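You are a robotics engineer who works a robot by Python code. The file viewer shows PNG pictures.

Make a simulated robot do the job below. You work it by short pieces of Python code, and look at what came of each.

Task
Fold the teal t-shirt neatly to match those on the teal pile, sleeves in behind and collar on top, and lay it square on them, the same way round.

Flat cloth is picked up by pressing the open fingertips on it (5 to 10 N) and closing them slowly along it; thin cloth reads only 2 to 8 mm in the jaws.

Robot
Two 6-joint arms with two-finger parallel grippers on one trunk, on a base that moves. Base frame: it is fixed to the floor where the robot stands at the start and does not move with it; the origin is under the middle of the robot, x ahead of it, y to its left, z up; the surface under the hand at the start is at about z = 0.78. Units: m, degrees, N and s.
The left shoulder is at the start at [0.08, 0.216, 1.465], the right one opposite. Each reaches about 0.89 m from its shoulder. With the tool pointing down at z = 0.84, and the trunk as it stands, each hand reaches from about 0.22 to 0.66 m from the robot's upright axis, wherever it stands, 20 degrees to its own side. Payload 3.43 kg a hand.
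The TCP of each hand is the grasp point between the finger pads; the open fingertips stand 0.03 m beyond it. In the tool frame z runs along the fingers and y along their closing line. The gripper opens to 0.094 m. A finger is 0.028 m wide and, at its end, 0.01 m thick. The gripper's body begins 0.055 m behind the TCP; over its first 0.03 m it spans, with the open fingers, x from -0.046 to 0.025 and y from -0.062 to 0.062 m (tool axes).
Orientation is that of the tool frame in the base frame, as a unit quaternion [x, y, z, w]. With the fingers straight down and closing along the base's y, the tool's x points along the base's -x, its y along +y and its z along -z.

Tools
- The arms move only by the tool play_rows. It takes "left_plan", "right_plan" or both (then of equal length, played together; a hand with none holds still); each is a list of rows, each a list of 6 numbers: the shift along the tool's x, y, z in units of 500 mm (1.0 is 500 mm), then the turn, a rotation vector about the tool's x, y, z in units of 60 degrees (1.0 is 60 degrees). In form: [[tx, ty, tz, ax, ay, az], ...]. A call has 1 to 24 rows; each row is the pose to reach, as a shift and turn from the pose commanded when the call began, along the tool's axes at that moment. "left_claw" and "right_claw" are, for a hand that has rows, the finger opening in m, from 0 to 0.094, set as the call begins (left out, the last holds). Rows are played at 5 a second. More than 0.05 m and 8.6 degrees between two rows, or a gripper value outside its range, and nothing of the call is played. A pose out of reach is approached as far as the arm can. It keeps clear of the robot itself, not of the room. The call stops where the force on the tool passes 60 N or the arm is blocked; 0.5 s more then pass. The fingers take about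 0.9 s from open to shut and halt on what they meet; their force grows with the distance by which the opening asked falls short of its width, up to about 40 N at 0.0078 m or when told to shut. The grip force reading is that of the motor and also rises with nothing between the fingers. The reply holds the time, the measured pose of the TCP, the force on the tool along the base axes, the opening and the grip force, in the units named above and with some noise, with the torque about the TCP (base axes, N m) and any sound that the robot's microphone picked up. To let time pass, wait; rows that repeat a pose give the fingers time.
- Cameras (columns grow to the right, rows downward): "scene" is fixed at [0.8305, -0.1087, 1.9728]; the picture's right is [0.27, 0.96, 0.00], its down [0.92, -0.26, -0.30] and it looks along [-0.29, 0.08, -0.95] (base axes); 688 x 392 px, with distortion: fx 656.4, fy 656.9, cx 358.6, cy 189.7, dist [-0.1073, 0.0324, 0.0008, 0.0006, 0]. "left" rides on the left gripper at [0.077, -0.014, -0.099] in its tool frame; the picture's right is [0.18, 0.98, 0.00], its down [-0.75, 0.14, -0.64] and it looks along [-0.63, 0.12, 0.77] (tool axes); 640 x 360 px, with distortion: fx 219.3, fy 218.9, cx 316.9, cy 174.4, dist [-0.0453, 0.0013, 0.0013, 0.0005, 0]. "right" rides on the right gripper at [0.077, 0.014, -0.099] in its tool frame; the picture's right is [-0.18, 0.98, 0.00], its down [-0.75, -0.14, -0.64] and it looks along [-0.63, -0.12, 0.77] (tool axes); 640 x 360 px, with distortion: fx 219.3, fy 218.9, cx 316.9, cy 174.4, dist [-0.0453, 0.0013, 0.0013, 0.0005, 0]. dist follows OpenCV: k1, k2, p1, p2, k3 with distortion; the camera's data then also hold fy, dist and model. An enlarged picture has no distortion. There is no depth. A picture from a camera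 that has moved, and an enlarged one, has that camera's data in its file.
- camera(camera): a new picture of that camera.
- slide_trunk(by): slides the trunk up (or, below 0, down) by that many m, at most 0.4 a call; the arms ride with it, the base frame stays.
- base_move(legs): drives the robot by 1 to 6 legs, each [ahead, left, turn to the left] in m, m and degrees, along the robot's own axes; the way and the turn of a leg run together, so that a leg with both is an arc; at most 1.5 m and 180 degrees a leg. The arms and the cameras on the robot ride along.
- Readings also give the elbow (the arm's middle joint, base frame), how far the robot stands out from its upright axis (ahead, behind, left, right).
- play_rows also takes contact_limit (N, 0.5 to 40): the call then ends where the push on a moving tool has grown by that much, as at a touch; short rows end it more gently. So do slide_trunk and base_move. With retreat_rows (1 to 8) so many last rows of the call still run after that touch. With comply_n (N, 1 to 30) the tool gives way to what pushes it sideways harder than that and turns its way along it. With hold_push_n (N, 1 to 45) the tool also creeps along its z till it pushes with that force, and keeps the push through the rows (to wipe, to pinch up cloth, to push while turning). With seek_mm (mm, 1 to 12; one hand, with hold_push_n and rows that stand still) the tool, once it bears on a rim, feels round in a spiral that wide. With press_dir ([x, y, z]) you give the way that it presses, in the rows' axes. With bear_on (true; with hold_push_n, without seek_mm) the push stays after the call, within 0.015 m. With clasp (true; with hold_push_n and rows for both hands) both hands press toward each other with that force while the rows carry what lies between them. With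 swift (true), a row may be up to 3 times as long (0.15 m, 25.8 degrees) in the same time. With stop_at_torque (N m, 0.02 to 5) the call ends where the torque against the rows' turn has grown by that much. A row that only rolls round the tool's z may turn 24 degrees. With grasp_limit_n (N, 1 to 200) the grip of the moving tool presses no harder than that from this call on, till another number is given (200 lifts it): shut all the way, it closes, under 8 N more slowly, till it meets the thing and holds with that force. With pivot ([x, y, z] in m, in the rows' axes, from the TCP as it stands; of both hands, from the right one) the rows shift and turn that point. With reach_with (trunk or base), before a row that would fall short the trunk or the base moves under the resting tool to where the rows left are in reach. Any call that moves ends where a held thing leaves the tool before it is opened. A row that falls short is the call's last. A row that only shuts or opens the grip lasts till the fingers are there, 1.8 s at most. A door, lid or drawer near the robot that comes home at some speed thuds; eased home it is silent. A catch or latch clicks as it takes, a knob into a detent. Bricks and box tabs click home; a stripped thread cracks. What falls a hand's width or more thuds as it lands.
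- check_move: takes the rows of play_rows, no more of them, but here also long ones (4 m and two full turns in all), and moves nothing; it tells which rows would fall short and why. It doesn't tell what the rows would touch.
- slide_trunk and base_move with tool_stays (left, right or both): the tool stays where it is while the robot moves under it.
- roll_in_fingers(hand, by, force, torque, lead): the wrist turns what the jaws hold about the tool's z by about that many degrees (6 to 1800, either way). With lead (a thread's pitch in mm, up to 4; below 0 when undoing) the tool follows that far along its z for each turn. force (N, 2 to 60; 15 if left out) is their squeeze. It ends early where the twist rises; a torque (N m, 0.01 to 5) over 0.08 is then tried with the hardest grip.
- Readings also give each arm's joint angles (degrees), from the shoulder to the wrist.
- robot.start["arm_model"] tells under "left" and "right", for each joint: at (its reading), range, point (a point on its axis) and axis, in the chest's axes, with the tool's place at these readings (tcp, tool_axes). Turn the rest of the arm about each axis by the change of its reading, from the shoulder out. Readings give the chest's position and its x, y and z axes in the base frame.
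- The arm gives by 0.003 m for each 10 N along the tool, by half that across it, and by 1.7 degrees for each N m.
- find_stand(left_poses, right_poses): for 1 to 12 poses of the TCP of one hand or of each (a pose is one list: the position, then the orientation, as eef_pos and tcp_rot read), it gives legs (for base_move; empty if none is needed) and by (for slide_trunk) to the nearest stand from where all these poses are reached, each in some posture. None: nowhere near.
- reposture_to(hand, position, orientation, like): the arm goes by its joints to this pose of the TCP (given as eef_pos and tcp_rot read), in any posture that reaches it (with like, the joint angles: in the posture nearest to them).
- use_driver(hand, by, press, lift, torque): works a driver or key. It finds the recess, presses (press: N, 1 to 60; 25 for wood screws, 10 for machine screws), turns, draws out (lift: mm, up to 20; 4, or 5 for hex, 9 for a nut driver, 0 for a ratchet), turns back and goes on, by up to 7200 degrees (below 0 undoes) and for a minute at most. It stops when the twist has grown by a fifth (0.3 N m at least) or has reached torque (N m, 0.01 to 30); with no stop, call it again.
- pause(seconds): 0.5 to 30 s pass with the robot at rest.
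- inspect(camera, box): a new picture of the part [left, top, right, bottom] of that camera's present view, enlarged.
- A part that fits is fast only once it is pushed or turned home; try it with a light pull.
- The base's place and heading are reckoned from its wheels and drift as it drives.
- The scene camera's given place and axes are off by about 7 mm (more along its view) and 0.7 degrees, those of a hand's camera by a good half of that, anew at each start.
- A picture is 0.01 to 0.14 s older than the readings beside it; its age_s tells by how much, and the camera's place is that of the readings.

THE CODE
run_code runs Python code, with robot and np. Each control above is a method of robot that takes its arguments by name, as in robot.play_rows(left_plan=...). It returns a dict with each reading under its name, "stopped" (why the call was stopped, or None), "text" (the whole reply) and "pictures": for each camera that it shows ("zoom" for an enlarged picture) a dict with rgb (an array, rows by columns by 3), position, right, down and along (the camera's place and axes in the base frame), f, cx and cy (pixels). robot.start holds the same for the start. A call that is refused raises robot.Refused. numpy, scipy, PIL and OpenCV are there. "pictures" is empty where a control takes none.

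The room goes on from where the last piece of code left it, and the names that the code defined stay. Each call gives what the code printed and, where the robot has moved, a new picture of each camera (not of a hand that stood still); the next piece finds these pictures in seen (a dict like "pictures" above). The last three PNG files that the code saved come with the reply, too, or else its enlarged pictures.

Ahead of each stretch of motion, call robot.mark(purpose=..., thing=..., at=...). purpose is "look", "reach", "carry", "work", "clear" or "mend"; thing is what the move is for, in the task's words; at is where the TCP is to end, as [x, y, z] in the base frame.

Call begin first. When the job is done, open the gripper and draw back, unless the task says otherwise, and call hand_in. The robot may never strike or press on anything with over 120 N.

Request:
begin()

```text
The code runs in /workdir/runs/start0.
time: 0.0
left_eef_pos: [0.5632, 0.2698, 1.0358]
left_tcp_rot: [0.0, 1.0, 0.0, 0.0]
left_ft_force: [0.0, 0.0, 0.0]
left_ft_torque: [0.0, 0.0, 0.0]
left_gripper_width: 0.094
left_finger_force: 0.0
left_joint angles: [6.4, 23.8, 0.0, 89.7, 0.0, -113.5, -6.4]
left_elbow: [0.259, 0.236, 1.148]
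right_eef_pos: [0.5621, -0.2324, 1.0439]
right_tcp_rot: [0.0, 1.0, -0.002, 0.001]
right_ft_force: [0.0, 0.0, 0.0]
right_ft_torque: [0.0, 0.0, 0.0]
right_gripper_width: 0.094
right_finger_force: 0.1
right_joint angles: [1.9, 23.5, 0.0, 91.6, -0.2, -115.1, -2.0]
right_elbow: [0.259, -0.222, 1.148]
trunk travel left (down, up): [-0.797, 0.043]
robot x, y, heading: [0.0005, 0.0002, 0.2]
stands out: [0.61, 0.33, 0.33, 0.3]
chest position: [0.0004, -0.0, 1.4651]
chest axes: [[1.0, 0.0, -0.0003], [0.0, 1.0, 0.0], [0.0003, 0.0, 1.0]]
at 0 s; pictures: scene, right, left
```

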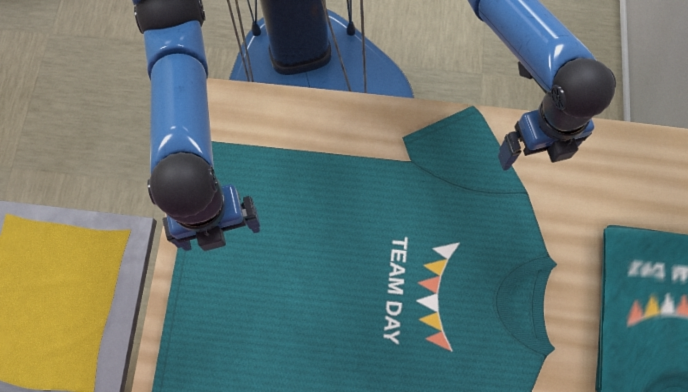

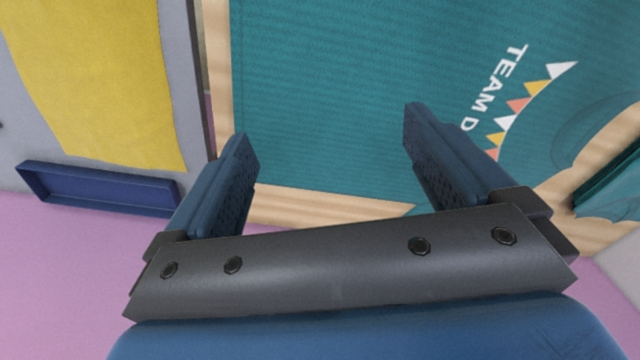

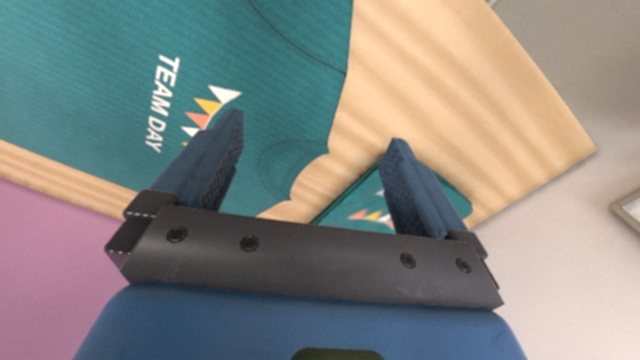

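```python
import cv2, json
from PIL import Image
print(robot.start.keys())
P=robot.start['pictures']
for k,v in P.items():
    print(k,{a:(b if a!='rgb' else b.shape) for a,b in v.items()})
print(robot.start['arm_model'])
def cam_R(c): return np.array([c['right'],c['down'],c['along']],float)
def Kd(c):
    K=np.array([[c['f'],0,c['cx']],[0,c.get('fy',c['f']),c['cy']],[0,0,1.]])
    d=np.array(c.get('dist',[0,0,0,0,0]),float)
    return K,d
def proj(c,pts):
    pts=np.asarray(pts,float).reshape(-1,3)
    q=(pts-np.array(c['position']))@cam_R(c).T
    K,d=Kd(c)
    x=q[:,0]/q[:,2];y=q[:,1]/q[:,2];r2=x*x+y*y
    rad=1+d[0]*r2+d[1]*r2**2+d[4]*r2**3
    xd=x*rad+2*d[2]*x*y+d[3]*(r2+2*x*x); yd=y*rad+d[2]*(r2+2*y*y)+2*d[3]*x*y
    uv=np.stack([K[0,0]*xd+K[0,2],K[1,1]*yd+K[1,2]],1)
    uv[(q[:,2]<=0.01)|(r2>5.5)]=-1e4
    return uv
def ray(c,uv):
    K,d=Kd(c)
    uv=np.asarray(uv,float).reshape(-1,1,2)
    n=cv2.undistortPointsIter(uv,K,d,None,None,(cv2.TERM_CRITERIA_COUNT|cv2.TERM_CRITERIA_EPS,100,1e-9)).reshape(-1,2)
    return np.c_[n,np.ones(len(n))]@cam_R(c)
def unp(c,uv,z=0.78):
    r=ray(c,uv);p=np.array(c['position'])
    return p+r*((z-p[2])/r[:,2])[:,None]
def ortho(c,z=0.78,xr=(0.2,1.2),yr=(-0.7,0.9),s=700,grid=True):
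    # picture: up=+x, left=+y
    W=int((yr[1]-yr[0])*s);H=int((xr[1]-xr[0])*s)
    u,v=np.meshgrid(np.arange(W),np.arange(H))
    pts=np.stack([xr[1]-v/s,yr[1]-u/s,np.full(u.shape,z)],-1).reshape(-1,3)
    uv=proj(c,pts).reshape(H,W,2).astype(np.float32)
    im=cv2.remap(np.ascontiguousarray(c['rgb']),uv[...,0],uv[...,1],cv2.INTER_CUBIC)
    if grid:
        ov=im.copy()
        for x in np.arange(np.ceil(xr[0]*10)/10,xr[1],0.1):
            r=int(round((xr[1]-x)*s));cv2.line(ov,(0,r),(W,r),(255,255,255),1);cv2.putText(im,'%.1f'%x,(2,r-2),0,0.45,(255,0,0),1);cv2.putText(ov,'%.1f'%x,(2,r-2),0,0.45,(255,0,0),1)
        for y in np.arange(np.ceil(yr[0]*10)/10,yr[1],0.1):
            r=int(round((yr[1]-y)*s));cv2.line(ov,(r,0),(r,H),(255,255,255),1);cv2.putText(im,'%.1f'%y,(r+2,12),0,0.45,(255,0,0),1);cv2.putText(ov,'%.1f'%y,(r+2,12),0,0.45,(255,0,0),1)
        im=cv2.addWeighted(im,0.7,ov,0.3,0)
    return im
def save(im,n): Image.fromarray(im).save(n)
for k in P: save(ortho(P[k]),'o_%s.png'%k)
```

```text
dict_keys(['stopped', 'text', 'time', 'left_eef_pos', 'left_tcp_rot', 'left_ft_force', 'left_ft_torque', 'left_gripper_width', 'left_finger_force', 'left_joint angles', 'left_elbow', 'right_eef_pos', 'right_tcp_rot', 'right_ft_force', 'right_ft_torque', 'right_gripper_width', 'right_finger_force', 'right_joint angles', 'right_elbow', 'trunk travel left (down, up)', 'robot x, y, heading', 'stands out', 'chest position', 'chest axes', 'pictures', 'arm_model'])
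scene {'position': array([ 0.8305, -0.1087,  1.9728]), 'right': array([0.2722, 0.9622, 0.    ]), 'down': array([ 0.919 , -0.26  , -0.2965]), 'along': array([-0.2853,  0.0807, -0.955 ]), 'f': 656.4, 'cx': 358.6, 'cy': 189.7, 'fy': 656.9, 'dist': array([-0.1073,  0.0324,  0.0008,  0.0006,  0.    ]), 'model': 'radial', 'age_s': 0.066, 'rgb': (392, 688, 3)}
right {'position': array([ 0.4854, -0.2168,  1.1425]), 'right': array([ 0.185 ,  0.9828, -0.0028]), 'down': array([ 0.7539, -0.14  ,  0.6419]), 'along': array([ 0.6304, -0.1208, -0.7668]), 'f': 219.3, 'cx': 316.9, 'cy': 174.4, 'fy': 218.9, 'dist': array([-0.0453,  0.0013,  0.0013,  0.0005,  0.    ]), 'model': 'radial', 'age_s': 0.026, 'rgb': (360, 640, 3)}
left {'position': array([0.4868, 0.2552, 1.1347]), 'right': array([-1.839e-01,  9.829e-01, -2.000e-04]), 'down': array([0.7542, 0.1412, 0.6413]), 'along': array([ 0.6304,  0.1178, -0.7673]), 'f': 219.3, 'cx': 316.9, 'cy': 174.4, 'fy': 218.9, 'dist': array([-0.0453,  0.0013,  0.0013,  0.0005,  0.    ]), 'model': 'radial', 'age_s': 0.028, 'rgb': (360, 640, 3)}
{'left': {'at': [6.41, 23.75, 0.0, 89.75, 0.04, -113.46, -6.4], 'range': [[-107.0, 107.0], [-66.0, 124.0], [0.0, 0.0], [2.0, 147.0], [-164.0, 164.0], [-115.0, 115.0], [-172.0, 172.0]], 'point': [[0.0796, 0.2156, 0.1021], [0.0796, 0.2156, 0.0002], [0.1232, 0.2205, -0.0993], [0.2584, 0.2357, -0.3165], [0.3657, 0.2478, -0.3099], [0.5625, 0.2699, -0.2238], [0.5626, 0.2698, -0.2938]], 'axis': [[-0.0003, 0.0, 1.0], [0.1116, -0.9937, 0.0], [0.0, 0.0, 0.0], [0.1116, -0.9937, 0.0], [-0.9112, -0.1024, -0.399], [0.1113, -0.9938, 0.0007], [-0.0011, 0.0006, 1.0]], 'slides': [False, False, False, False, False, False, False], 'tcp': [0.5627, 0.2697, -0.4288], 'tool_axes': [[-1.0, 0.0002, -0.0011], [0.0002, 1.0, -0.0006], [0.0011,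 -0.0006, -1.0]]}, 'right': {'at': [1.92, 23.53, 0.0, 91.62, -0.19, -115.07, -1.96], 'range': [[-107.0, 107.0], [-66.0, 124.0], [0.0, 0.0], [2.0, 147.0], [-164.0, 164.0], [-115.0, 115.0], [-172.0, 172.0]], 'point': [[0.0796, -0.2156, 0.1021], [0.0796, -0.2156, 0.0002], [0.123, -0.2171, -0.0995], [0.2582, -0.2216, -0.3173], [0.3659, -0.2252, -0.3075], [0.5612, -0.2318, -0.2157], [0.5613, -0.232, -0.2857]], 'axis': [[0.0003, 0.0, -1.0], [-0.0335, -0.9994, 0.0], [0.0, 0.0, 0.0], [-0.0335, -0.9994, 0.0], [0.9046, -0.0304, 0.4252], [-0.0349, -0.9994, 0.0029], [0.0015, -0.003, -1.0]], 'slides': [False, False, False, False, False, False, False], 'tcp': [0.5615, -0.2324, -0.4207], 'tool_axes': [[-1.0, 0.0008, -0.0015], [0.0008, 1.0, -0.003], [0.0015, -0.003, -1.0]]}}
at 0 s; pictures: o_scene.png, o_right.png, o_left.png
```

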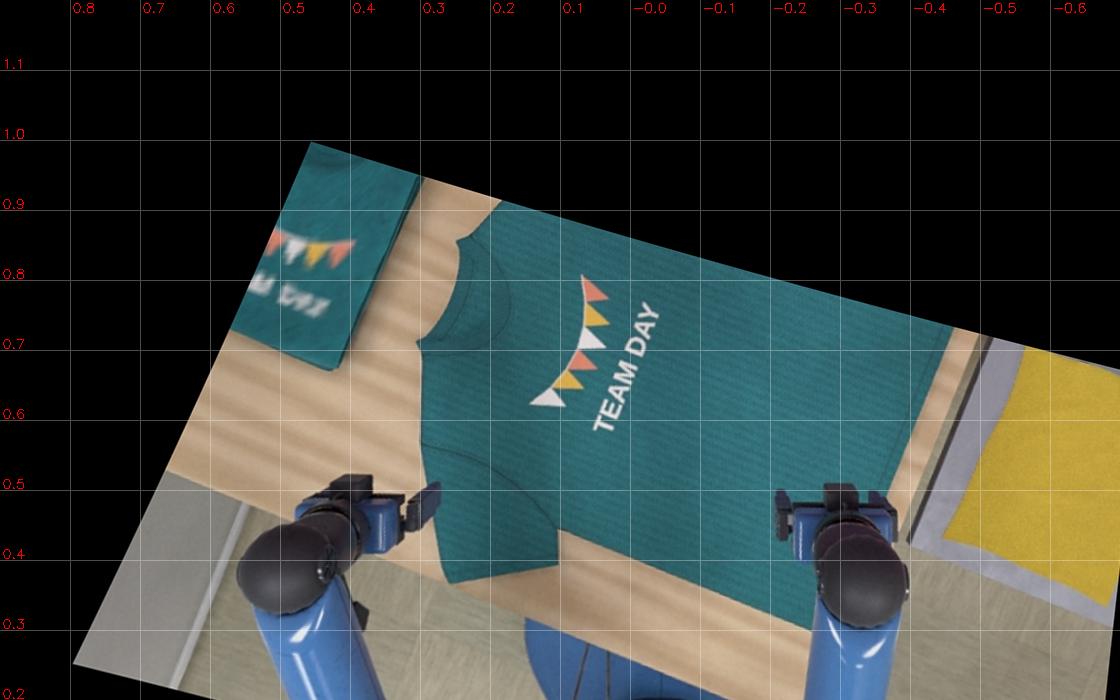

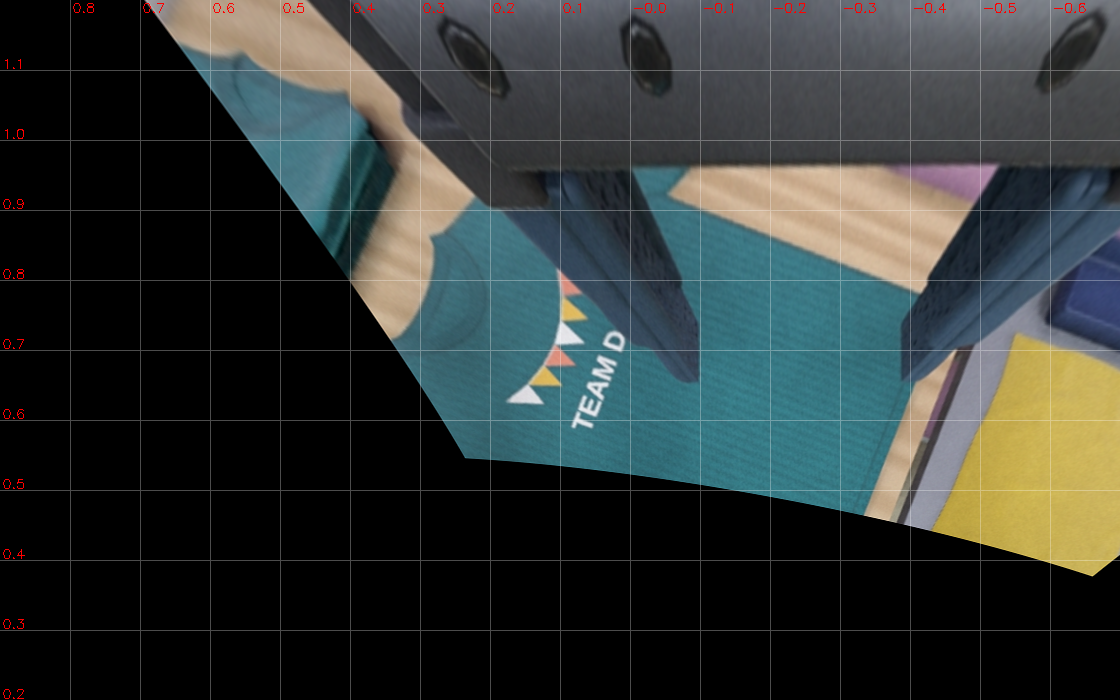

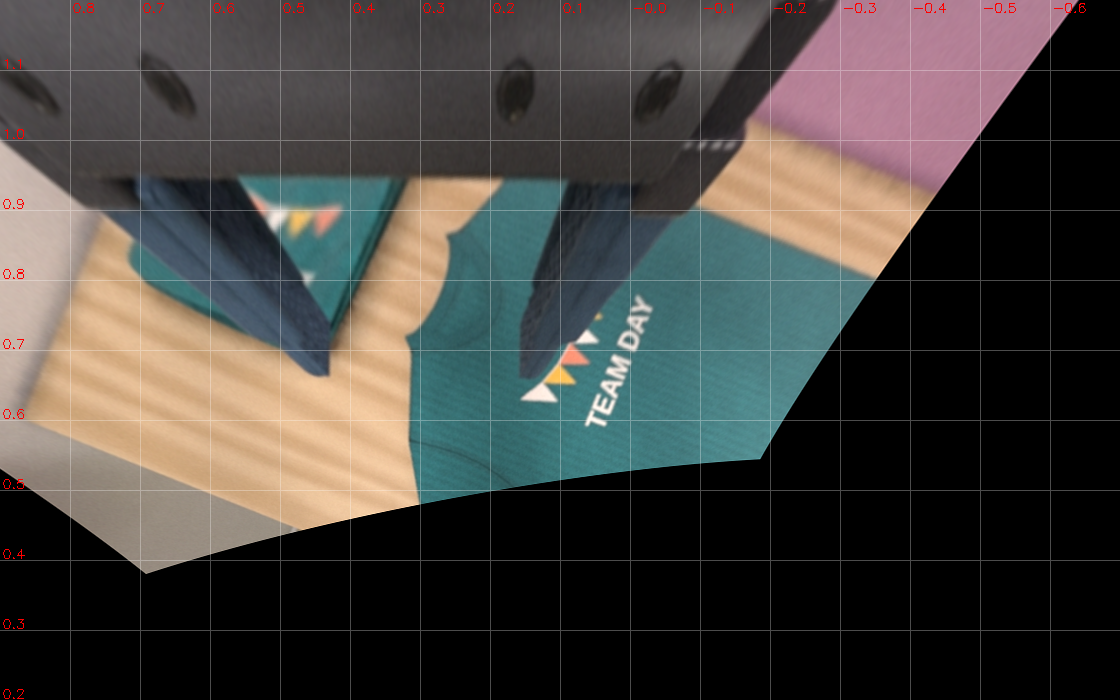

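```python
Z={}
Z['pile']=robot.inspect(camera='scene',box=[520,200,688,392])['pictures']['zoom']
Z['lp']=robot.inspect(camera='left',box=[280,110,520,260])['pictures']['zoom']
Z['rp']=robot.inspect(camera='right',box=[500,100,640,270])['pictures']['zoom']
for k,v in Z.items(): print(k,{a:(b if a!='rgb' else b.shape) for a,b in v.items()})
```

```text
pile {'position': array([ 0.8305, -0.1087,  1.9728]), 'right': array([0.2722, 0.9622, 0.    ]), 'down': array([ 0.919 , -0.26  , -0.2965]), 'along': array([-0.2853,  0.0807, -0.955 ]), 'f': 1282.7, 'cx': -48.4, 'cy': -20.2, 'age_s': 0.066, 'rgb': (389, 688, 3)}
lp {'position': array([0.4868, 0.2552, 1.1347]), 'right': array([-1.839e-01,  9.829e-01, -2.000e-04]), 'down': array([0.7542, 0.1412, 0.6413]), 'along': array([ 0.6304,  0.1178, -0.7673]), 'f': 498.8, 'cx': 120.1, 'cy': 154.4, 'age_s': 0.028, 'rgb': (358, 640, 3)}
rp {'position': array([ 0.4854, -0.2168,  1.1425]), 'right': array([ 0.185 ,  0.9828, -0.0028]), 'down': array([ 0.7539, -0.14  ,  0.6419]), 'along': array([ 0.6304, -0.1208, -0.7668]), 'f': 404.7, 'cx': -88.9, 'cy': 158.4, 'age_s': 0.026, 'rgb': (358, 640, 3)}
at 0 s; pictures: 002_zoom.png, 003_zoom.png, 004_zoom.png
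```

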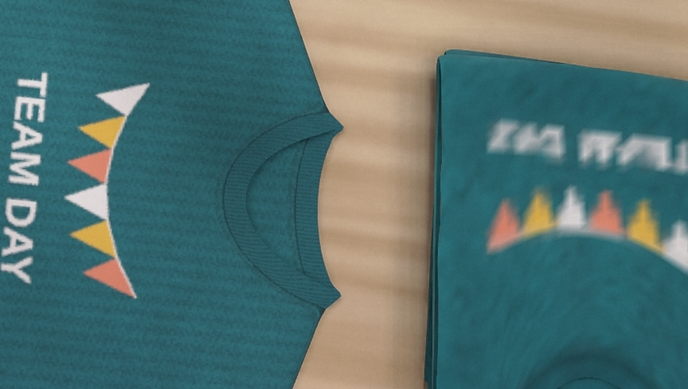

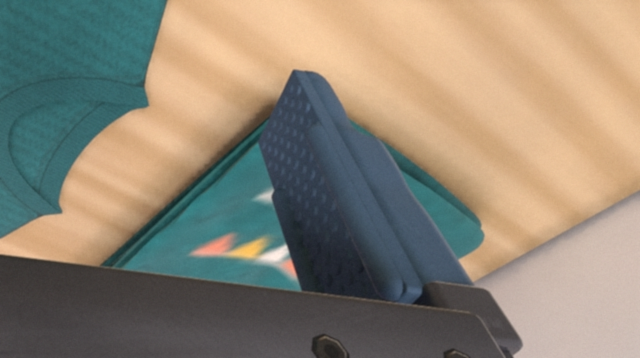

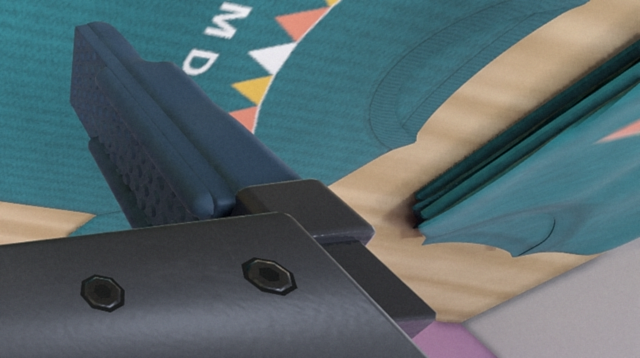

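```python
TH=np.radians(-20.7)
def uv2xy(p,th=None):
    th=TH if th is None else th
    p=np.array(p,float);c,s=np.cos(th),np.sin(th);o=p.copy()
    o[...,0]=c*p[...,0]-s*p[...,1];o[...,1]=s*p[...,0]+c*p[...,1];return o
def xy2uv(p): return uv2xy(p,-TH)
def hires(cam,n=2):
    W,H=(688,392) if cam=='scene' else (640,360)
    out=[]
    for i in range(n):
        for j in range(n):
            b=[int(max(0,i*W/n-8)),int(max(0,j*H/n-5)),int(min(W,(i+1)*W/n+8)),int(min(H,(j+1)*H/n+5))]
            out.append(robot.inspect(camera=cam,box=b)['pictures']['zoom'])
    return out
def orthoT(cs,z=0.795,ur=(0.2,1.1),vr=(-0.3,1.05),s=900,grid=0.1):
    if isinstance(cs,dict): cs=[cs]
    W=int((vr[1]-vr[0])*s);H=int((ur[1]-ur[0])*s)
    a,b=np.meshgrid(np.arange(W),np.arange(H))
    pts=uv2xy(np.stack([ur[1]-b/s,vr[1]-a/s,np.full(a.shape,z)],-1).reshape(-1,3))
    im=np.zeros((H,W,3),np.uint8)
    for c in cs:
        uv=proj(c,pts).reshape(H,W,2).astype(np.float32)
        h,w=c['rgb'].shape[:2]
        m=(uv[...,0]>=1)&(uv[...,0]<=w-2)&(uv[...,1]>=1)&(uv[...,1]<=h-2)
        t=cv2.remap(np.ascontiguousarray(c['rgb']),uv[...,0],uv[...,1],cv2.INTER_CUBIC)
        im[m]=t[m]
    if grid:
        ov=im.copy()
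        for x in np.arange(np.ceil(ur[0]/grid-1e-6)*grid,ur[1],grid):
            r=int(round((ur[1]-x)*s));cv2.line(ov,(0,r),(W,r),(255,255,255),1)
            for t in (im,ov): cv2.putText(t,'%.2f'%x,(2,r-2),0,0.45,(255,0,0),1)
        for y in np.arange(np.ceil(vr[0]/grid-1e-6)*grid,vr[1],grid):
            r=int(round((vr[1]-y)*s));cv2.line(ov,(r,0),(r,H),(255,255,255),1)
            for t in (im,ov): cv2.putText(t,'%.2f'%y,(r+2,12),0,0.45,(255,0,0),1)
        im=cv2.addWeighted(im,0.75,ov,0.25,0)
    return im
H0={k:[P[k]]+hires(k,3 if k=='scene' else 2) for k in P}
for k in P: save(orthoT(H0[k]),'t_%s.png'%k)
```

```text
at 0 s; pictures: t_scene.png, t_right.png, t_left.png
```

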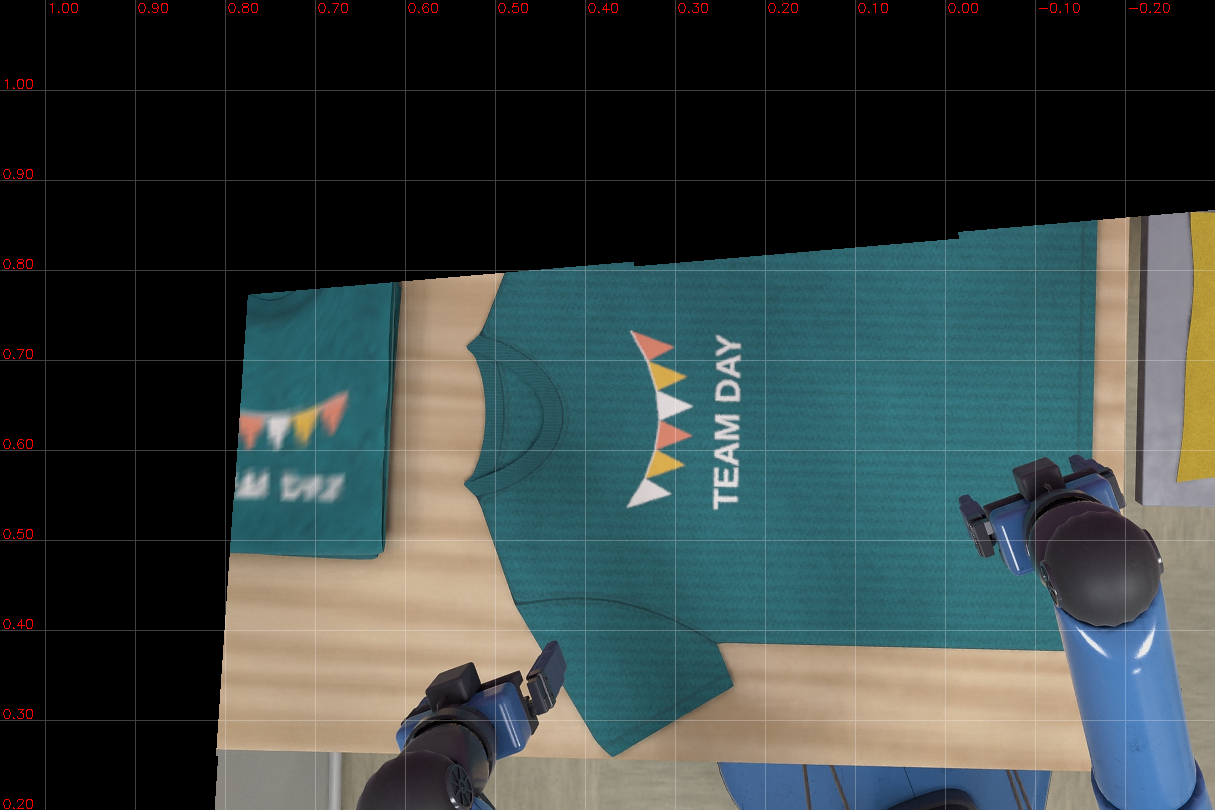

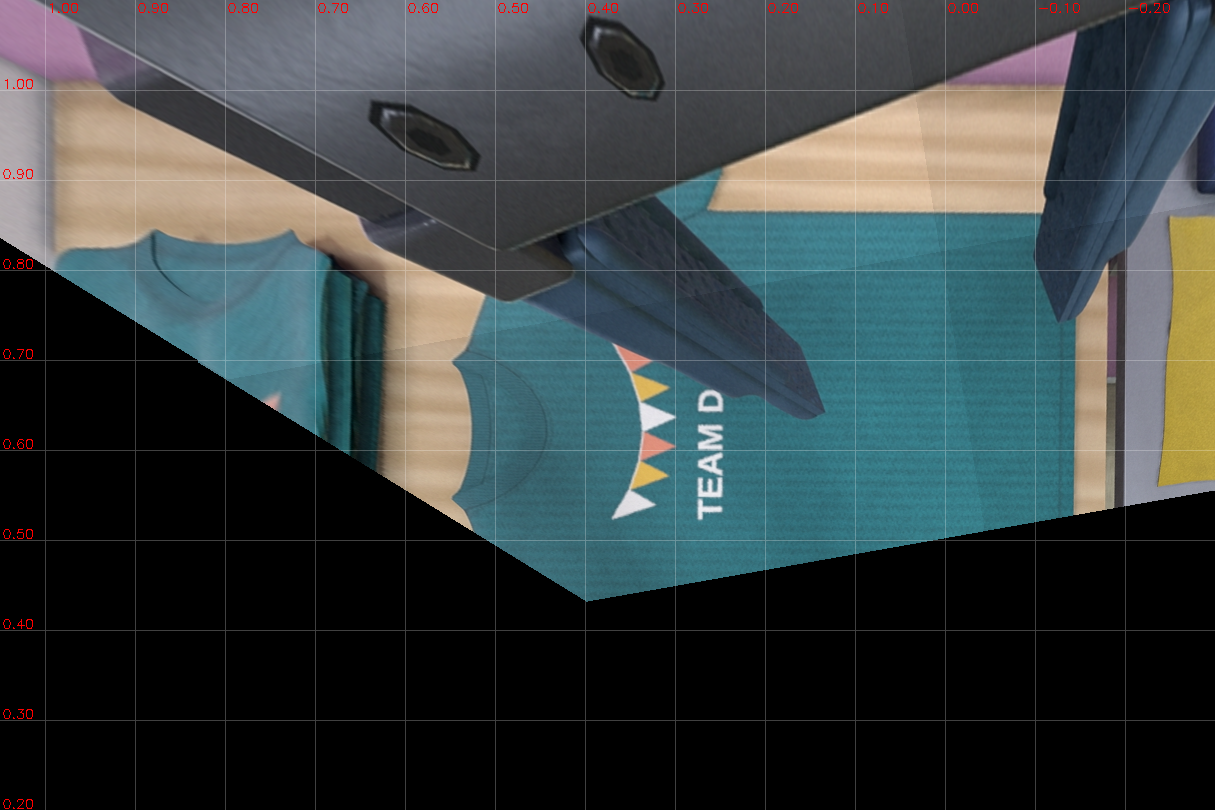

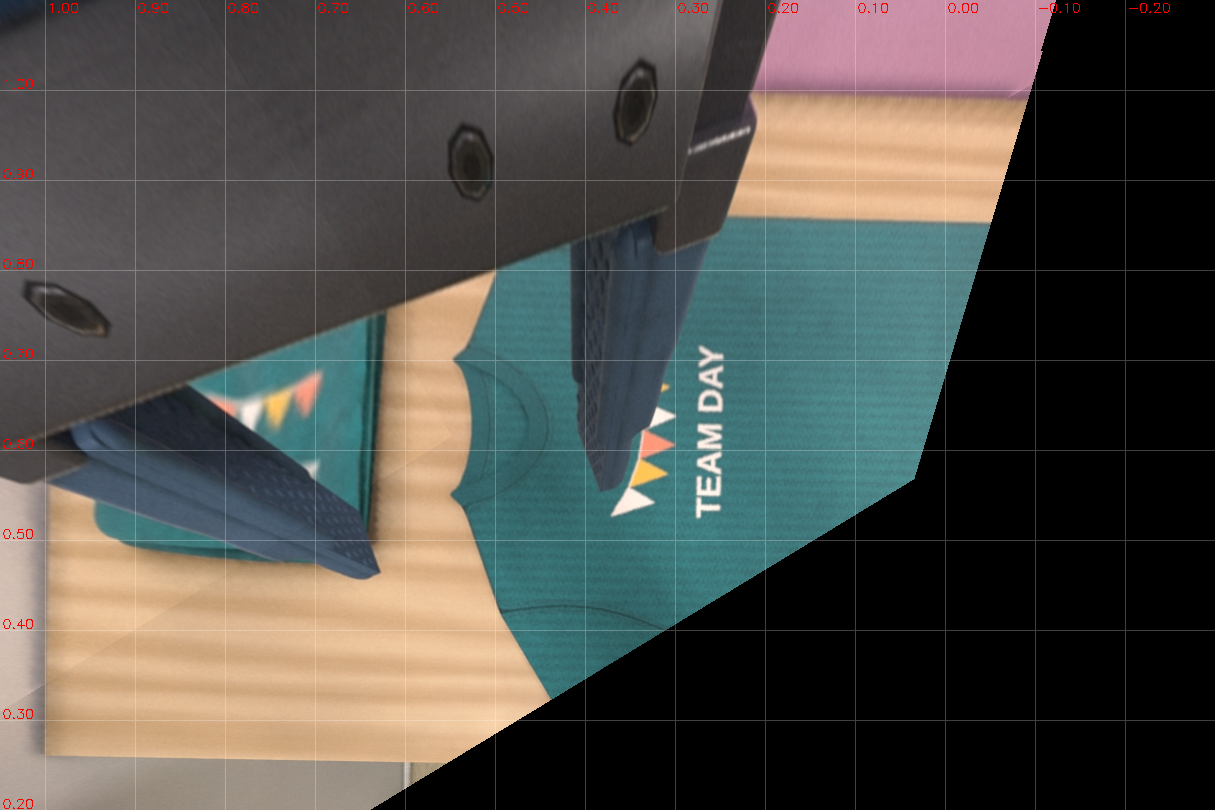

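```python
from scipy.optimize import least_squares
from scipy.spatial.transform import Rotation as Rot
def o2w(px,z=0.795,ur=(0.2,1.1),vr=(-0.3,1.05),s=900,th=np.radians(-20.7)):
    return uv2xy([ur[1]-px[1]/s,vr[1]-px[0]/s,z],th)
F={'wt':{'scene':(627,507),'right':(611,519),'left':(610,516)},
'cn':{'scene':(464,484),'right':(452,497),'left':(450,494)},
'cf':{'scene':(467,346),'right':(452,361),'left':(453,358)},
'sh':{'scene':(516,604),'left':(500,611)},
'w1':{'scene':(671,494),'right':(655,505),'left':(654,502)},
'y1':{'scene':(685,465),'right':(669,475),'left':(669,474)},
'r1':{'scene':(692,436),'right':(676,446),'left':(676,444)},
'w2':{'scene':(693,406),'right':(676,417),'left':(676,416)}}
FP={'prt':{'scene':(348,392),'right':(280,394),'left':(322,372)},
    'yel':{'scene':(1177,483),'right':(1158,486)}}
cams=['scene','right','left']
def corr(c,d):
    c=dict(c);R=Rot.from_rotvec(d[3:]).as_matrix()
    c['position']=np.array(c['position'])+d[:3]
    for k in('right','down','along'): c[k]=R@np.array(c[k])
    return c
obs={n:{k:proj(P[k],o2w(p))[0] for k,p in d.items()} for n,d in {**F,**FP}.items()}
# points on straight lines along the table
lines={'near':{'scene':[(215,749),(1090,771)],'left':[(45,755),(440,762)]},
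       'far':{'left':[(750,91),(1030,98)],'right':[(940,84),(1065,85)]},
       'sfar':{'left':[(725,216),(990,222)],'right':[(708,210),(1043,213)]}}
lobs={n:{k:np.array([proj(P[k],o2w(p))[0] for p in ps]) for k,ps in d.items()} for n,d in lines.items()}
def res(x):
    C={k:corr(P[k],x[6*i:6*i+6]) for i,k in enumerate(cams)}
    z=x[18];th=x[19];r=[]
    for n,d in obs.items():
        zz=z if n in F else (x[20] if n=='prt' else x[21])
        q=np.array([unp(C[k],p,zz)[0,:2] for k,p in d.items()]);r+=list(((q-q.mean(0))/0.002).ravel())
    for n,d in lobs.items():
        q=np.concatenate([uv2xy(unp(C[k],p,z),-th)[:,0] for k,p in d.items()]);r+=list((q-q.mean())/0.002)
    for i,k in enumerate(cams):
        sc=1 if k=='scene' else 0.55
        r+=list(x[6*i:6*i+3]/(0.005*sc))+list(x[6*i+3:6*i+6]/(np.radians(0.5)*sc))
    return np.array(r)
x0=np.zeros(22);x0[18]=0.795;x0[19]=TH;x0[20]=0.83;x0[21]=0.79
so=least_squares(res,x0,x_scale=0.01);X=so.x
print('z',X[18],'th',np.degrees(X[19]),'pile z',X[20],X[21],'cost',so.cost)
print(np.sqrt(np.diag(np.linalg.inv(so.jac.T@so.jac)))[18:])
for i,k in enumerate(cams): print(k,X[6*i:6*i+3].round(4),np.degrees(X[6*i+3:6*i+6]).round(2))
DC={k:X[6*i:6*i+6] for i,k in enumerate(cams)}
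TH=X[19];ZT=X[18]
HC={k:[corr(c,DC[k]) for c in H0[k]] for k in cams}
print('wall foot',xy2uv(unp(HC['scene'][0],[(620,5),(624,118)],0.0)))
print('base',xy2uv(unp(HC['scene'][0],[(232,78),(412,96),(390,60)],0.25)))
for k in cams: save(orthoT(HC[k],z=X[20],ur=(0.4,0.9),vr=(0.5,1.0),s=1600,grid=0.05),'p_%s.png'%k)
```

```text
z 0.7929742975040518 th -21.643900253968127 pile z 0.825511572137255 0.794544309439055 cost 7.374448515084583
[0.00324126 0.00413259 0.0036069  0.01121513]
scene [-0.0007  0.0045 -0.0029] [ 0.72 -0.06  0.19]
right [ 0.0014 -0.0026 -0.0011] [ 0.14 -0.01 -0.42]
left [-0.0012  0.0013  0.002 ] [-0.22 -0.17  0.18]
wall foot [[-0.59414167  1.02217604  0.        ]
 [-0.15227028  1.02235039  0.        ]]
base [[-0.02703246 -0.22927954  0.25      ]
 [-0.02652725  0.29708032  0.25      ]
 [-0.1357131   0.22344534  0.25      ]]
at 0 s; pictures: p_scene.png, p_right.png, p_left.png
```

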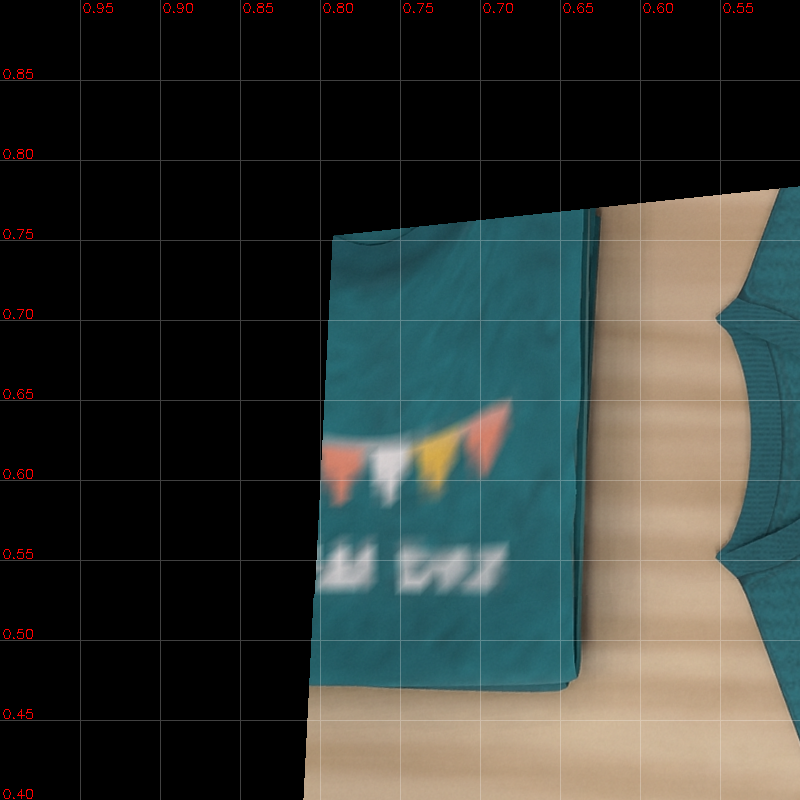

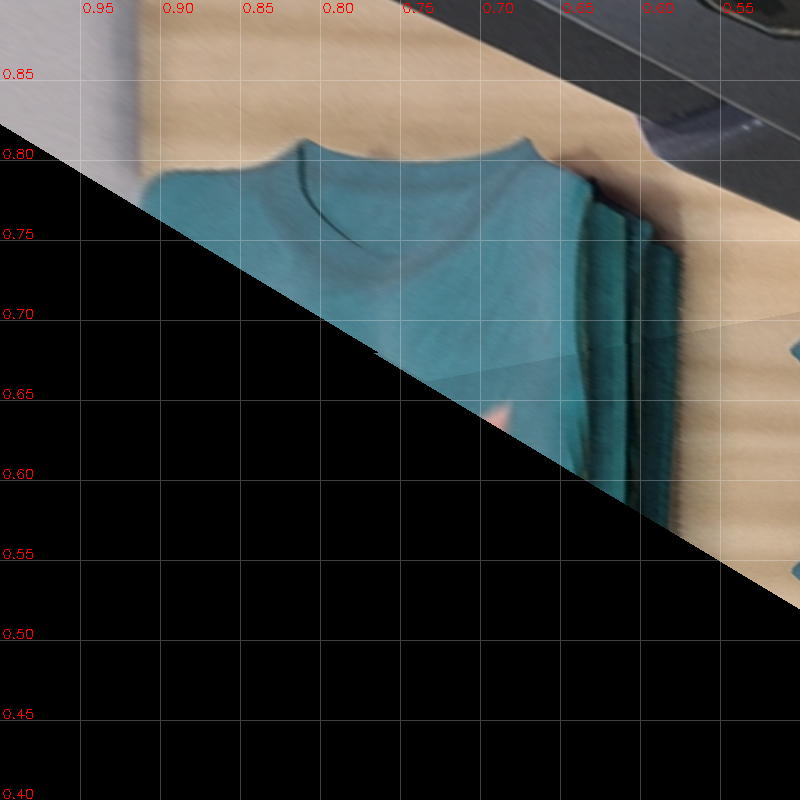

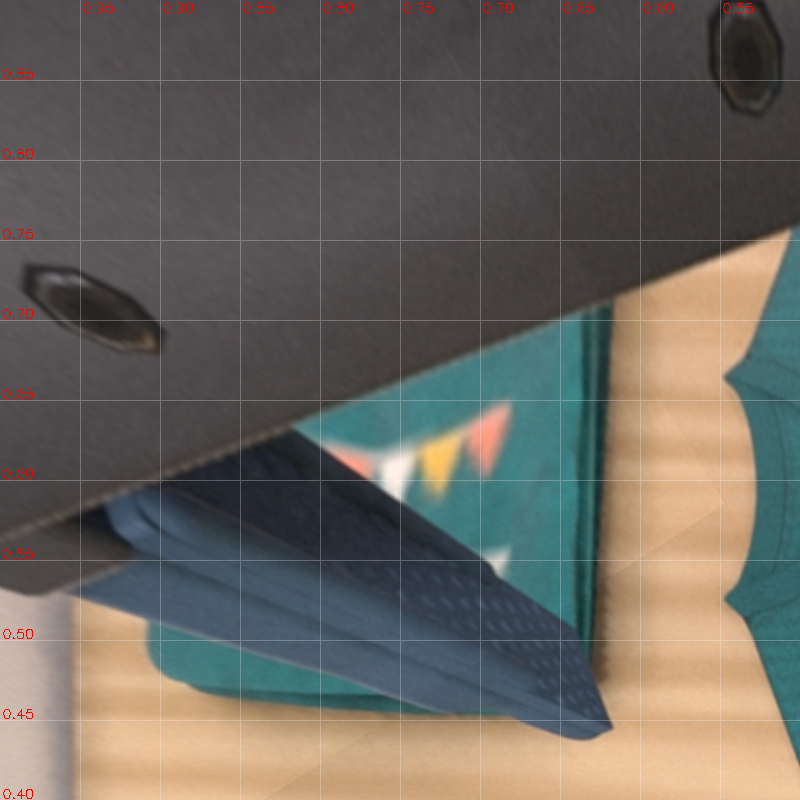

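```python
for k in cams: save(orthoT(HC[k],z=ZT,ur=(0.2,1.05),vr=(-0.25,0.65),s=1200,grid=0.05),'s_%s.png'%k)
```

```text
at 0 s; pictures: s_scene.png, s_right.png, s_left.png
```

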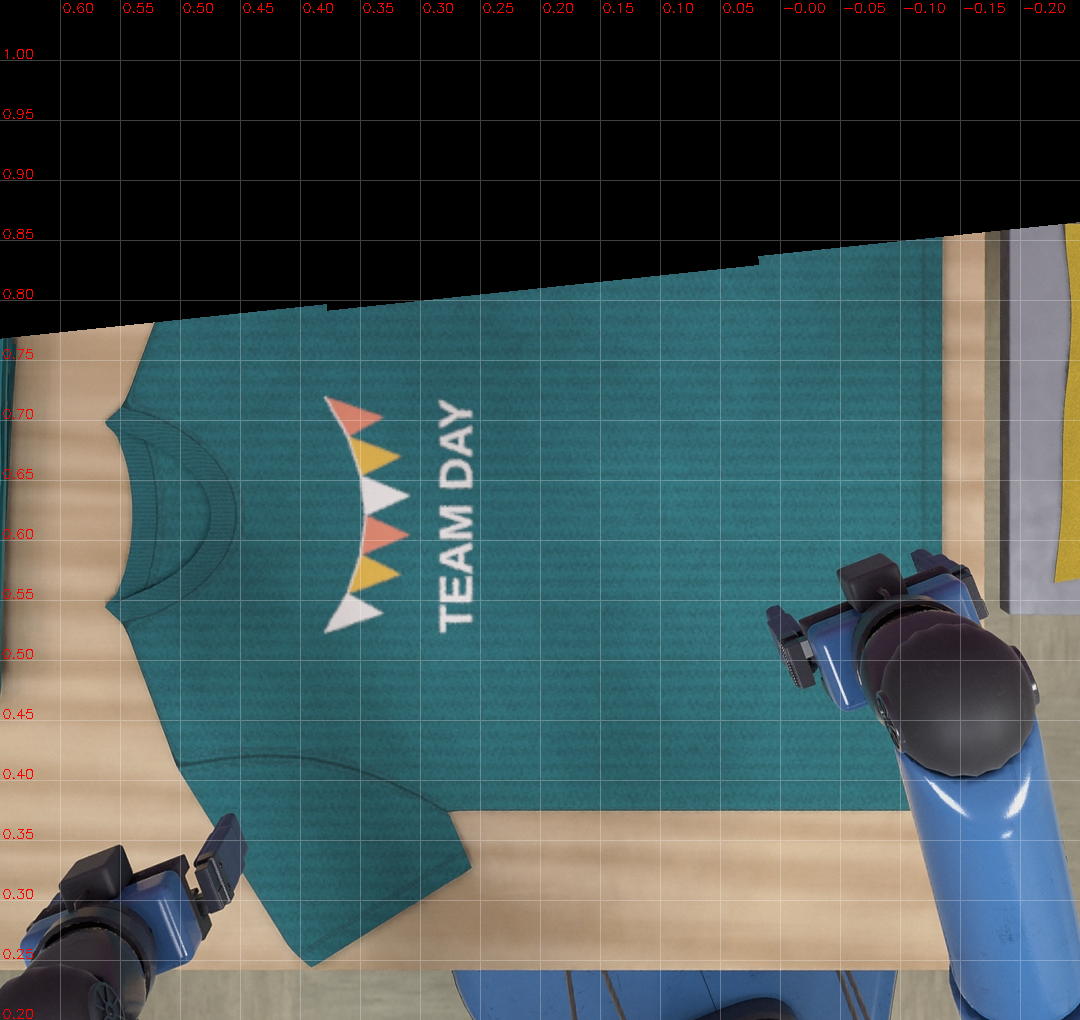

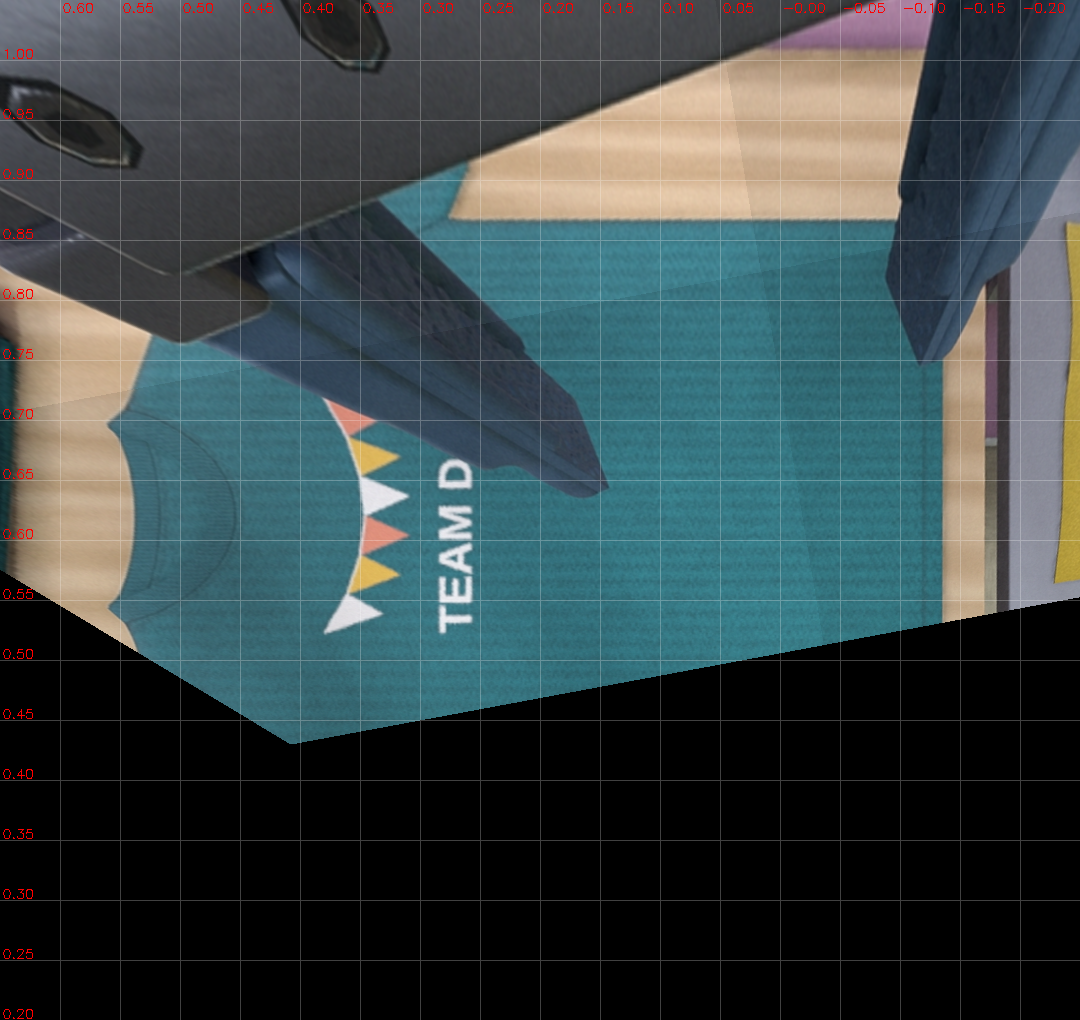

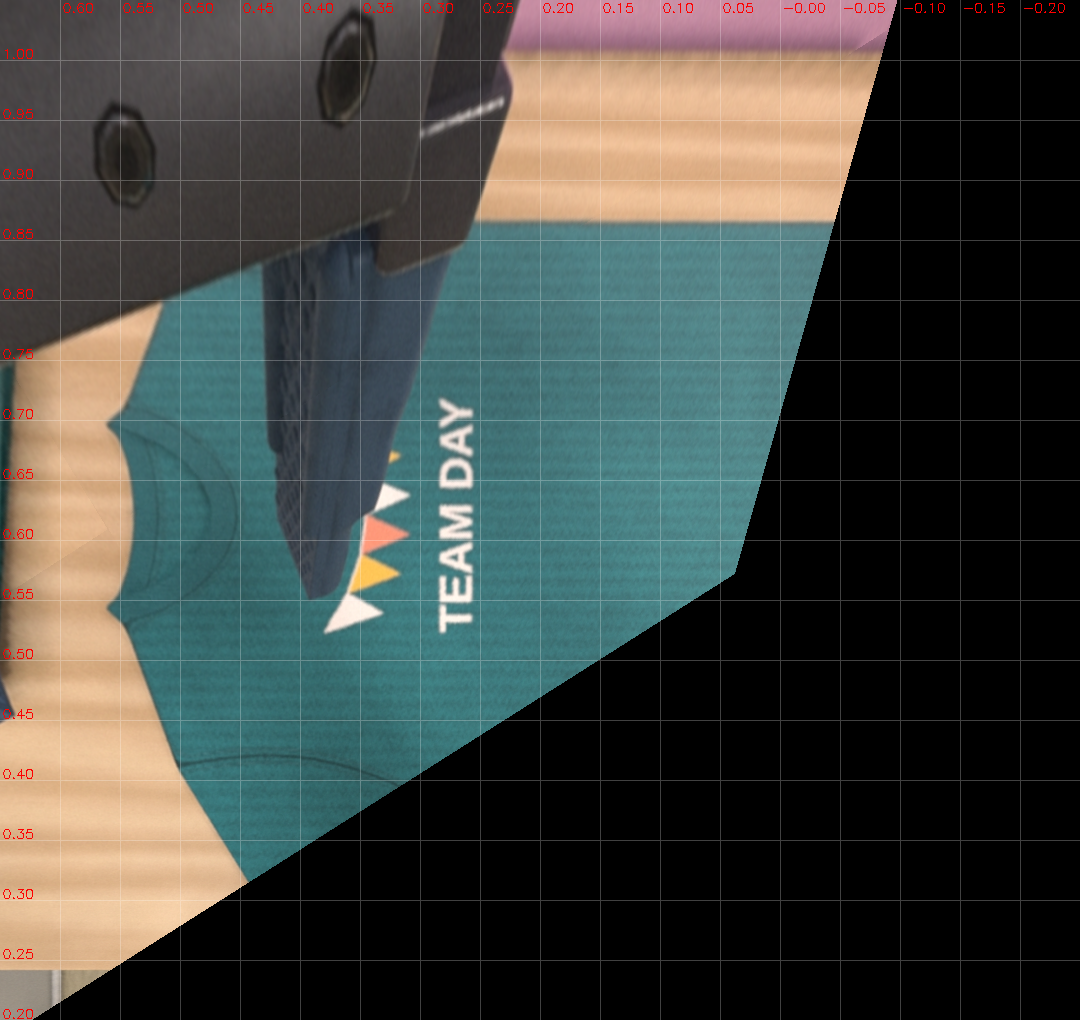

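```python
AM=robot.start['arm_model']
def fk(side,q):
    m=AM[side];R=np.eye(3);t=np.zeros(3);pts=[]
    for i in range(7):
        a=np.array(m['axis'][i]);p=np.array(m['point'][i])
        pts.append(R@p+t)
        if np.linalg.norm(a)<.5: continue
        Ri=Rot.from_rotvec(a/np.linalg.norm(a)*np.radians(q[i]-m['at'][i])).as_matrix()
        t=t+R@(p-Ri@p);R=R@Ri
    return R@np.array(m['tcp'])+t,R@np.array(m['tool_axes']).T,np.array(pts)
def ik(side,p,R,q0=None):
    m=AM[side];idx=[0,1,3,4,5,6];q=np.array(m['at'] if q0 is None else q0,float)
    lo=np.array([m['range'][i][0] for i in idx]);hi=np.array([m['range'][i][1] for i in idx])
    def f(x):
        q[idx]=x;pp,RR,_=fk(side,q)
        return np.r_[(pp-p)*1000,Rot.from_matrix(RR@R.T).as_rotvec()*200]
    s=least_squares(f,np.clip(q[idx],lo+.1,hi-.1),bounds=(lo,hi));q[idx]=s.x
    return q.copy(),np.linalg.norm(s.fun)
R0=np.diag([-1.,1,-1])
def Rz(d): return Rot.from_euler('z',d,degrees=True).as_matrix()
def Ry(d): return Rot.from_euler('y',d,degrees=True).as_matrix()
def Rx(d): return Rot.from_euler('x',d,degrees=True).as_matrix()
# table-frame tool orientation; lean>0: fingers point away from the robot (+u)
def Rt(yaw,lean=0): return Ry(-lean)@Rz(yaw)@R0
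def ikT(side,tip,R,stand,q0=None):
    u,v,h,cz=stand
    p=np.array(tip)-0.03*R[:,2]
    q,e=ik(side,Rz(-h)@(p-[u,v,cz]),Rz(-h)@R,q0)
    pts=fk(side,q)[2]@Rz(h).T+[u,v,cz]
    return q,e,pts
np.set_printoptions(suppress=True,linewidth=160,precision=4)
for cz in (1.465,1.38):
  st=(0,0.195,0,cz);print('chest',cz)
  for nm,u,h,l in [('pinch1',.484,0,0),('apex1',.61,.25,0),('mid1',.48,.11,20),('end1',.35,.01,35),('pinch2',.605,0,0),('apex2',.35,.245,0),('apex2',.35,.245,-15),('end2',.585,.01,-15),('end2',.585,.01,-30)]:
    o=[]
    for side,v,yaw in(('left',.497,-90),('right',-.11,90)):
        q,e,pts=ikT(side,[u,v,ZT+h],Rt(yaw,l),st);o+=[q.round(0),round(e,1)]
    print(nm,l,*o,pts[3].round(2))
```

```text
chest 1.465
pinch1 0 [  12.   11.    0.   69.   -0.  -81. -102.] 0.0 [  12.   11.    0.   69.   -0.  -80. -102.] 0.0 [ 0.18 -0.04  1.12]
apex1 0 [   9.   34.    0.   80.   -0. -114.  -99.] 0.0 [  10.   34.    0.   80.   -0. -114. -100.] 0.0 [ 0.31 -0.06  1.18]
mid1 20 [  15.   -4.    0.  105.    5.  -81. -105.] 0.0 [  16.   -4.    0.  104.    5.  -81. -106.] 0.0 [ 0.09 -0.02  1.1 ]
end1 35 [  33.  -27.    0.  100.   26.  -45. -136.] 0.0 [  33.  -27.    0.  100.   26.  -46. -137.] 0.0 [-0.03  0.05  1.12]
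pinch2 0 [  9.  45.   0.  12.  -0. -56. -99.] 3.9 [  10.   45.    0.   12.   -0.  -56. -100.] 4.1 [ 0.36 -0.07  1.23]
apex2 0 [  18.  -11.    0.  135.   -0. -115. -108.] 37.8 [  18.  -11.    0.  135.   -0. -115. -108.] 37.9 [ 0.05 -0.01  1.1 ]
apex2 -15 [  15.   -9.    0.  129.   -5. -115. -108.] 79.9 [  15.   -9.    0.  129.   -5. -115. -108.] 79.8 [ 0.06 -0.01  1.1 ]
end2 -15 [  9.  46.   0.  12.  -2. -69. -98.] 25.9 [  9.  46.   0.  12.  -2. -69. -98.] 26.2 [ 0.36 -0.07  1.24]
end2 -30 [  8.  47.   0.  12.  -4. -76. -97.] 66.9 [  8.  47.   0.  12.  -4. -76. -97.] 67.1 [ 0.37 -0.06  1.25]
chest 1.38
pinch1 0 [  12.    9.    0.   88.   -0.  -97. -102.] 0.0 [  12.    9.    0.   87.   -0.  -97. -102.] 0.0 [ 0.17 -0.04  1.03]
apex1 0 [   9.   36.    0.   88.   -0. -115.  -99.] 42.9 [  10.   36.    0.   88.   -0. -115. -100.] 42.6 [ 0.32 -0.06  1.11]
mid1 20 [  15.   -1.    0.  117.    5.  -97. -104.] 0.0 [  16.   -1.    0.  117.    5.  -97. -104.] 0.0 [ 0.11 -0.03  1.02]
end1 35 [  33.  -31.    0.  118.   21.  -58. -129.] 0.0 [  33.  -31.    0.  118.   22.  -59. -130.] 0.0 [-0.05  0.06  1.05]
pinch2 0 [  9.  31.   0.  55.  -0. -86. -99.] 0.0 [  10.   31.    0.   54.   -0.  -86. -100.] 0.0 [ 0.3  -0.06  1.09]
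apex2 0 [  18.  -12.    0.  147.   -0. -115. -108.] 82.6 [  18.  -12.    0.  147.   -0. -115. -108.] 82.7 [ 0.04 -0.01  1.02]
apex2 -15 [  14.  -11.    0.  142.   -6. -115. -109.] 124.7 [  15.  -11.    0.  142.   -6. -115. -110.] 124.6 [ 0.05 -0.01  1.02]
end2 -15 [  9.  42.   0.  35.  -2. -92. -98.] 0.0 [  9.  43.   0.  34.  -2. -92. -99.] 0.0 [ 0.35 -0.06  1.14]
end2 -30 [  8.  53.   0.  13.  -4. -89. -97.] 33.3 [  8.  53.   0.  12.  -4. -89. -97.] 33.5 [ 0.39 -0.07  1.19]
at 0 s; pictures: none, as the robot has not moved
```

```python
import time
S=robot.start
def leg_to(x,y,h):
    x0,y0,h0=S['robot x, y, heading'];d=h-h0
    w=Rz(-(h0+d/2))[:2,:2]@np.array([x-x0,y-y0]);a=np.radians(d/2)
    if abs(a)>1e-4: w=w*a/np.sin(a)
    return [float(w[0]),float(w[1]),float(d)]
def show(r):
    global S
    S=r
    print('stopped:',r['stopped'],'t',r['time'],'base',r['robot x, y, heading'],'chest',r['chest position'])
    for s in('left','right'):
        R=Rot.from_quat(r[s+'_tcp_rot']).as_matrix();tip=np.array(r[s+'_eef_pos'])+0.03*R[:,2]
        print(s,'tip',xy2uv(tip),'zdir',xy2uv(R[:,2]).round(3),'F',xy2uv(r[s+'_ft_force']).round(1),'w',r[s+'_gripper_width'],'grip',r[s+'_finger_force'],'q',r[s+'_joint angles'])
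    return r
tg=uv2xy([0,0.195,0]);leg=leg_to(tg[0],tg[1],np.degrees(TH));print(leg)
robot.mark(purpose='reach',thing='teal t-shirt',at=uv2xy([0.484,0.497,ZT+0.03]).tolist())
r=show(robot.base_move(legs=[leg]));print(r['text'])
```

```text
[0.03671485433224179, 0.19234102969005695, -21.843900253968126]
stopped: None t 2.1 base [0.068, 0.1755, -21.0] chest [0.0704, 0.1772, 1.4651]
left tip [0.5612 0.4627 1.0048] zdir [ 0.    -0.002 -1.   ] F [-2.  -0.2  0.7] w 0.094 grip 0.0 q [6.4, 23.8, 0.0, 89.7, 0.0, -113.4, -6.4]
right tip [ 0.5626 -0.0396  1.0137] zdir [-0.001 -0.006 -1.   ] F [-1.8  0.   0.6] w 0.094 grip 0.0 q [1.9, 23.5, 0.0, 91.6, -0.2, -115.1, -2.0]
time: 2.1
left_eef_pos: [0.6923, 0.2232, 1.0348]
left_tcp_rot: [0.185, 0.983, -0.001, 0.0]
left_ft_force: [-1.9, 0.5, 0.7]
left_ft_torque: [-0.11, -0.31, 0.07]
left_gripper_width: 0.094
left_finger_force: 0.0
left_joint angles: [6.4, 23.8, 0.0, 89.7, 0.0, -113.4, -6.4]
left_elbow: [0.395, 0.301, 1.148]
right_eef_pos: [0.5084, -0.2441, 1.0437]
right_tcp_rot: [0.186, 0.983, -0.003, -0.001]
right_ft_force: [-1.7, 0.7, 0.6]
right_ft_torque: [-0.08, -0.16, 0.04]
right_gripper_width: 0.094
right_finger_force: 0.0
right_joint angles: [1.9, 23.5, 0.0, 91.6, -0.2, -115.1, -2.0]
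right_elbow: [0.229, -0.125, 1.148]
trunk travel left (down, up): [-0.797, 0.043]
robot x, y, heading: [0.068, 0.1755, -21.0]
stands out: [0.61, 0.38, 0.35, 0.36]
chest position: [0.0704, 0.1772, 1.4651]
chest axes: [[0.9315, -0.3639, -0.0009], [0.3639, 0.9315, -0.0015], [0.0014, 0.001, 1.0]]
at 2 s; pictures: scene, right, left
```

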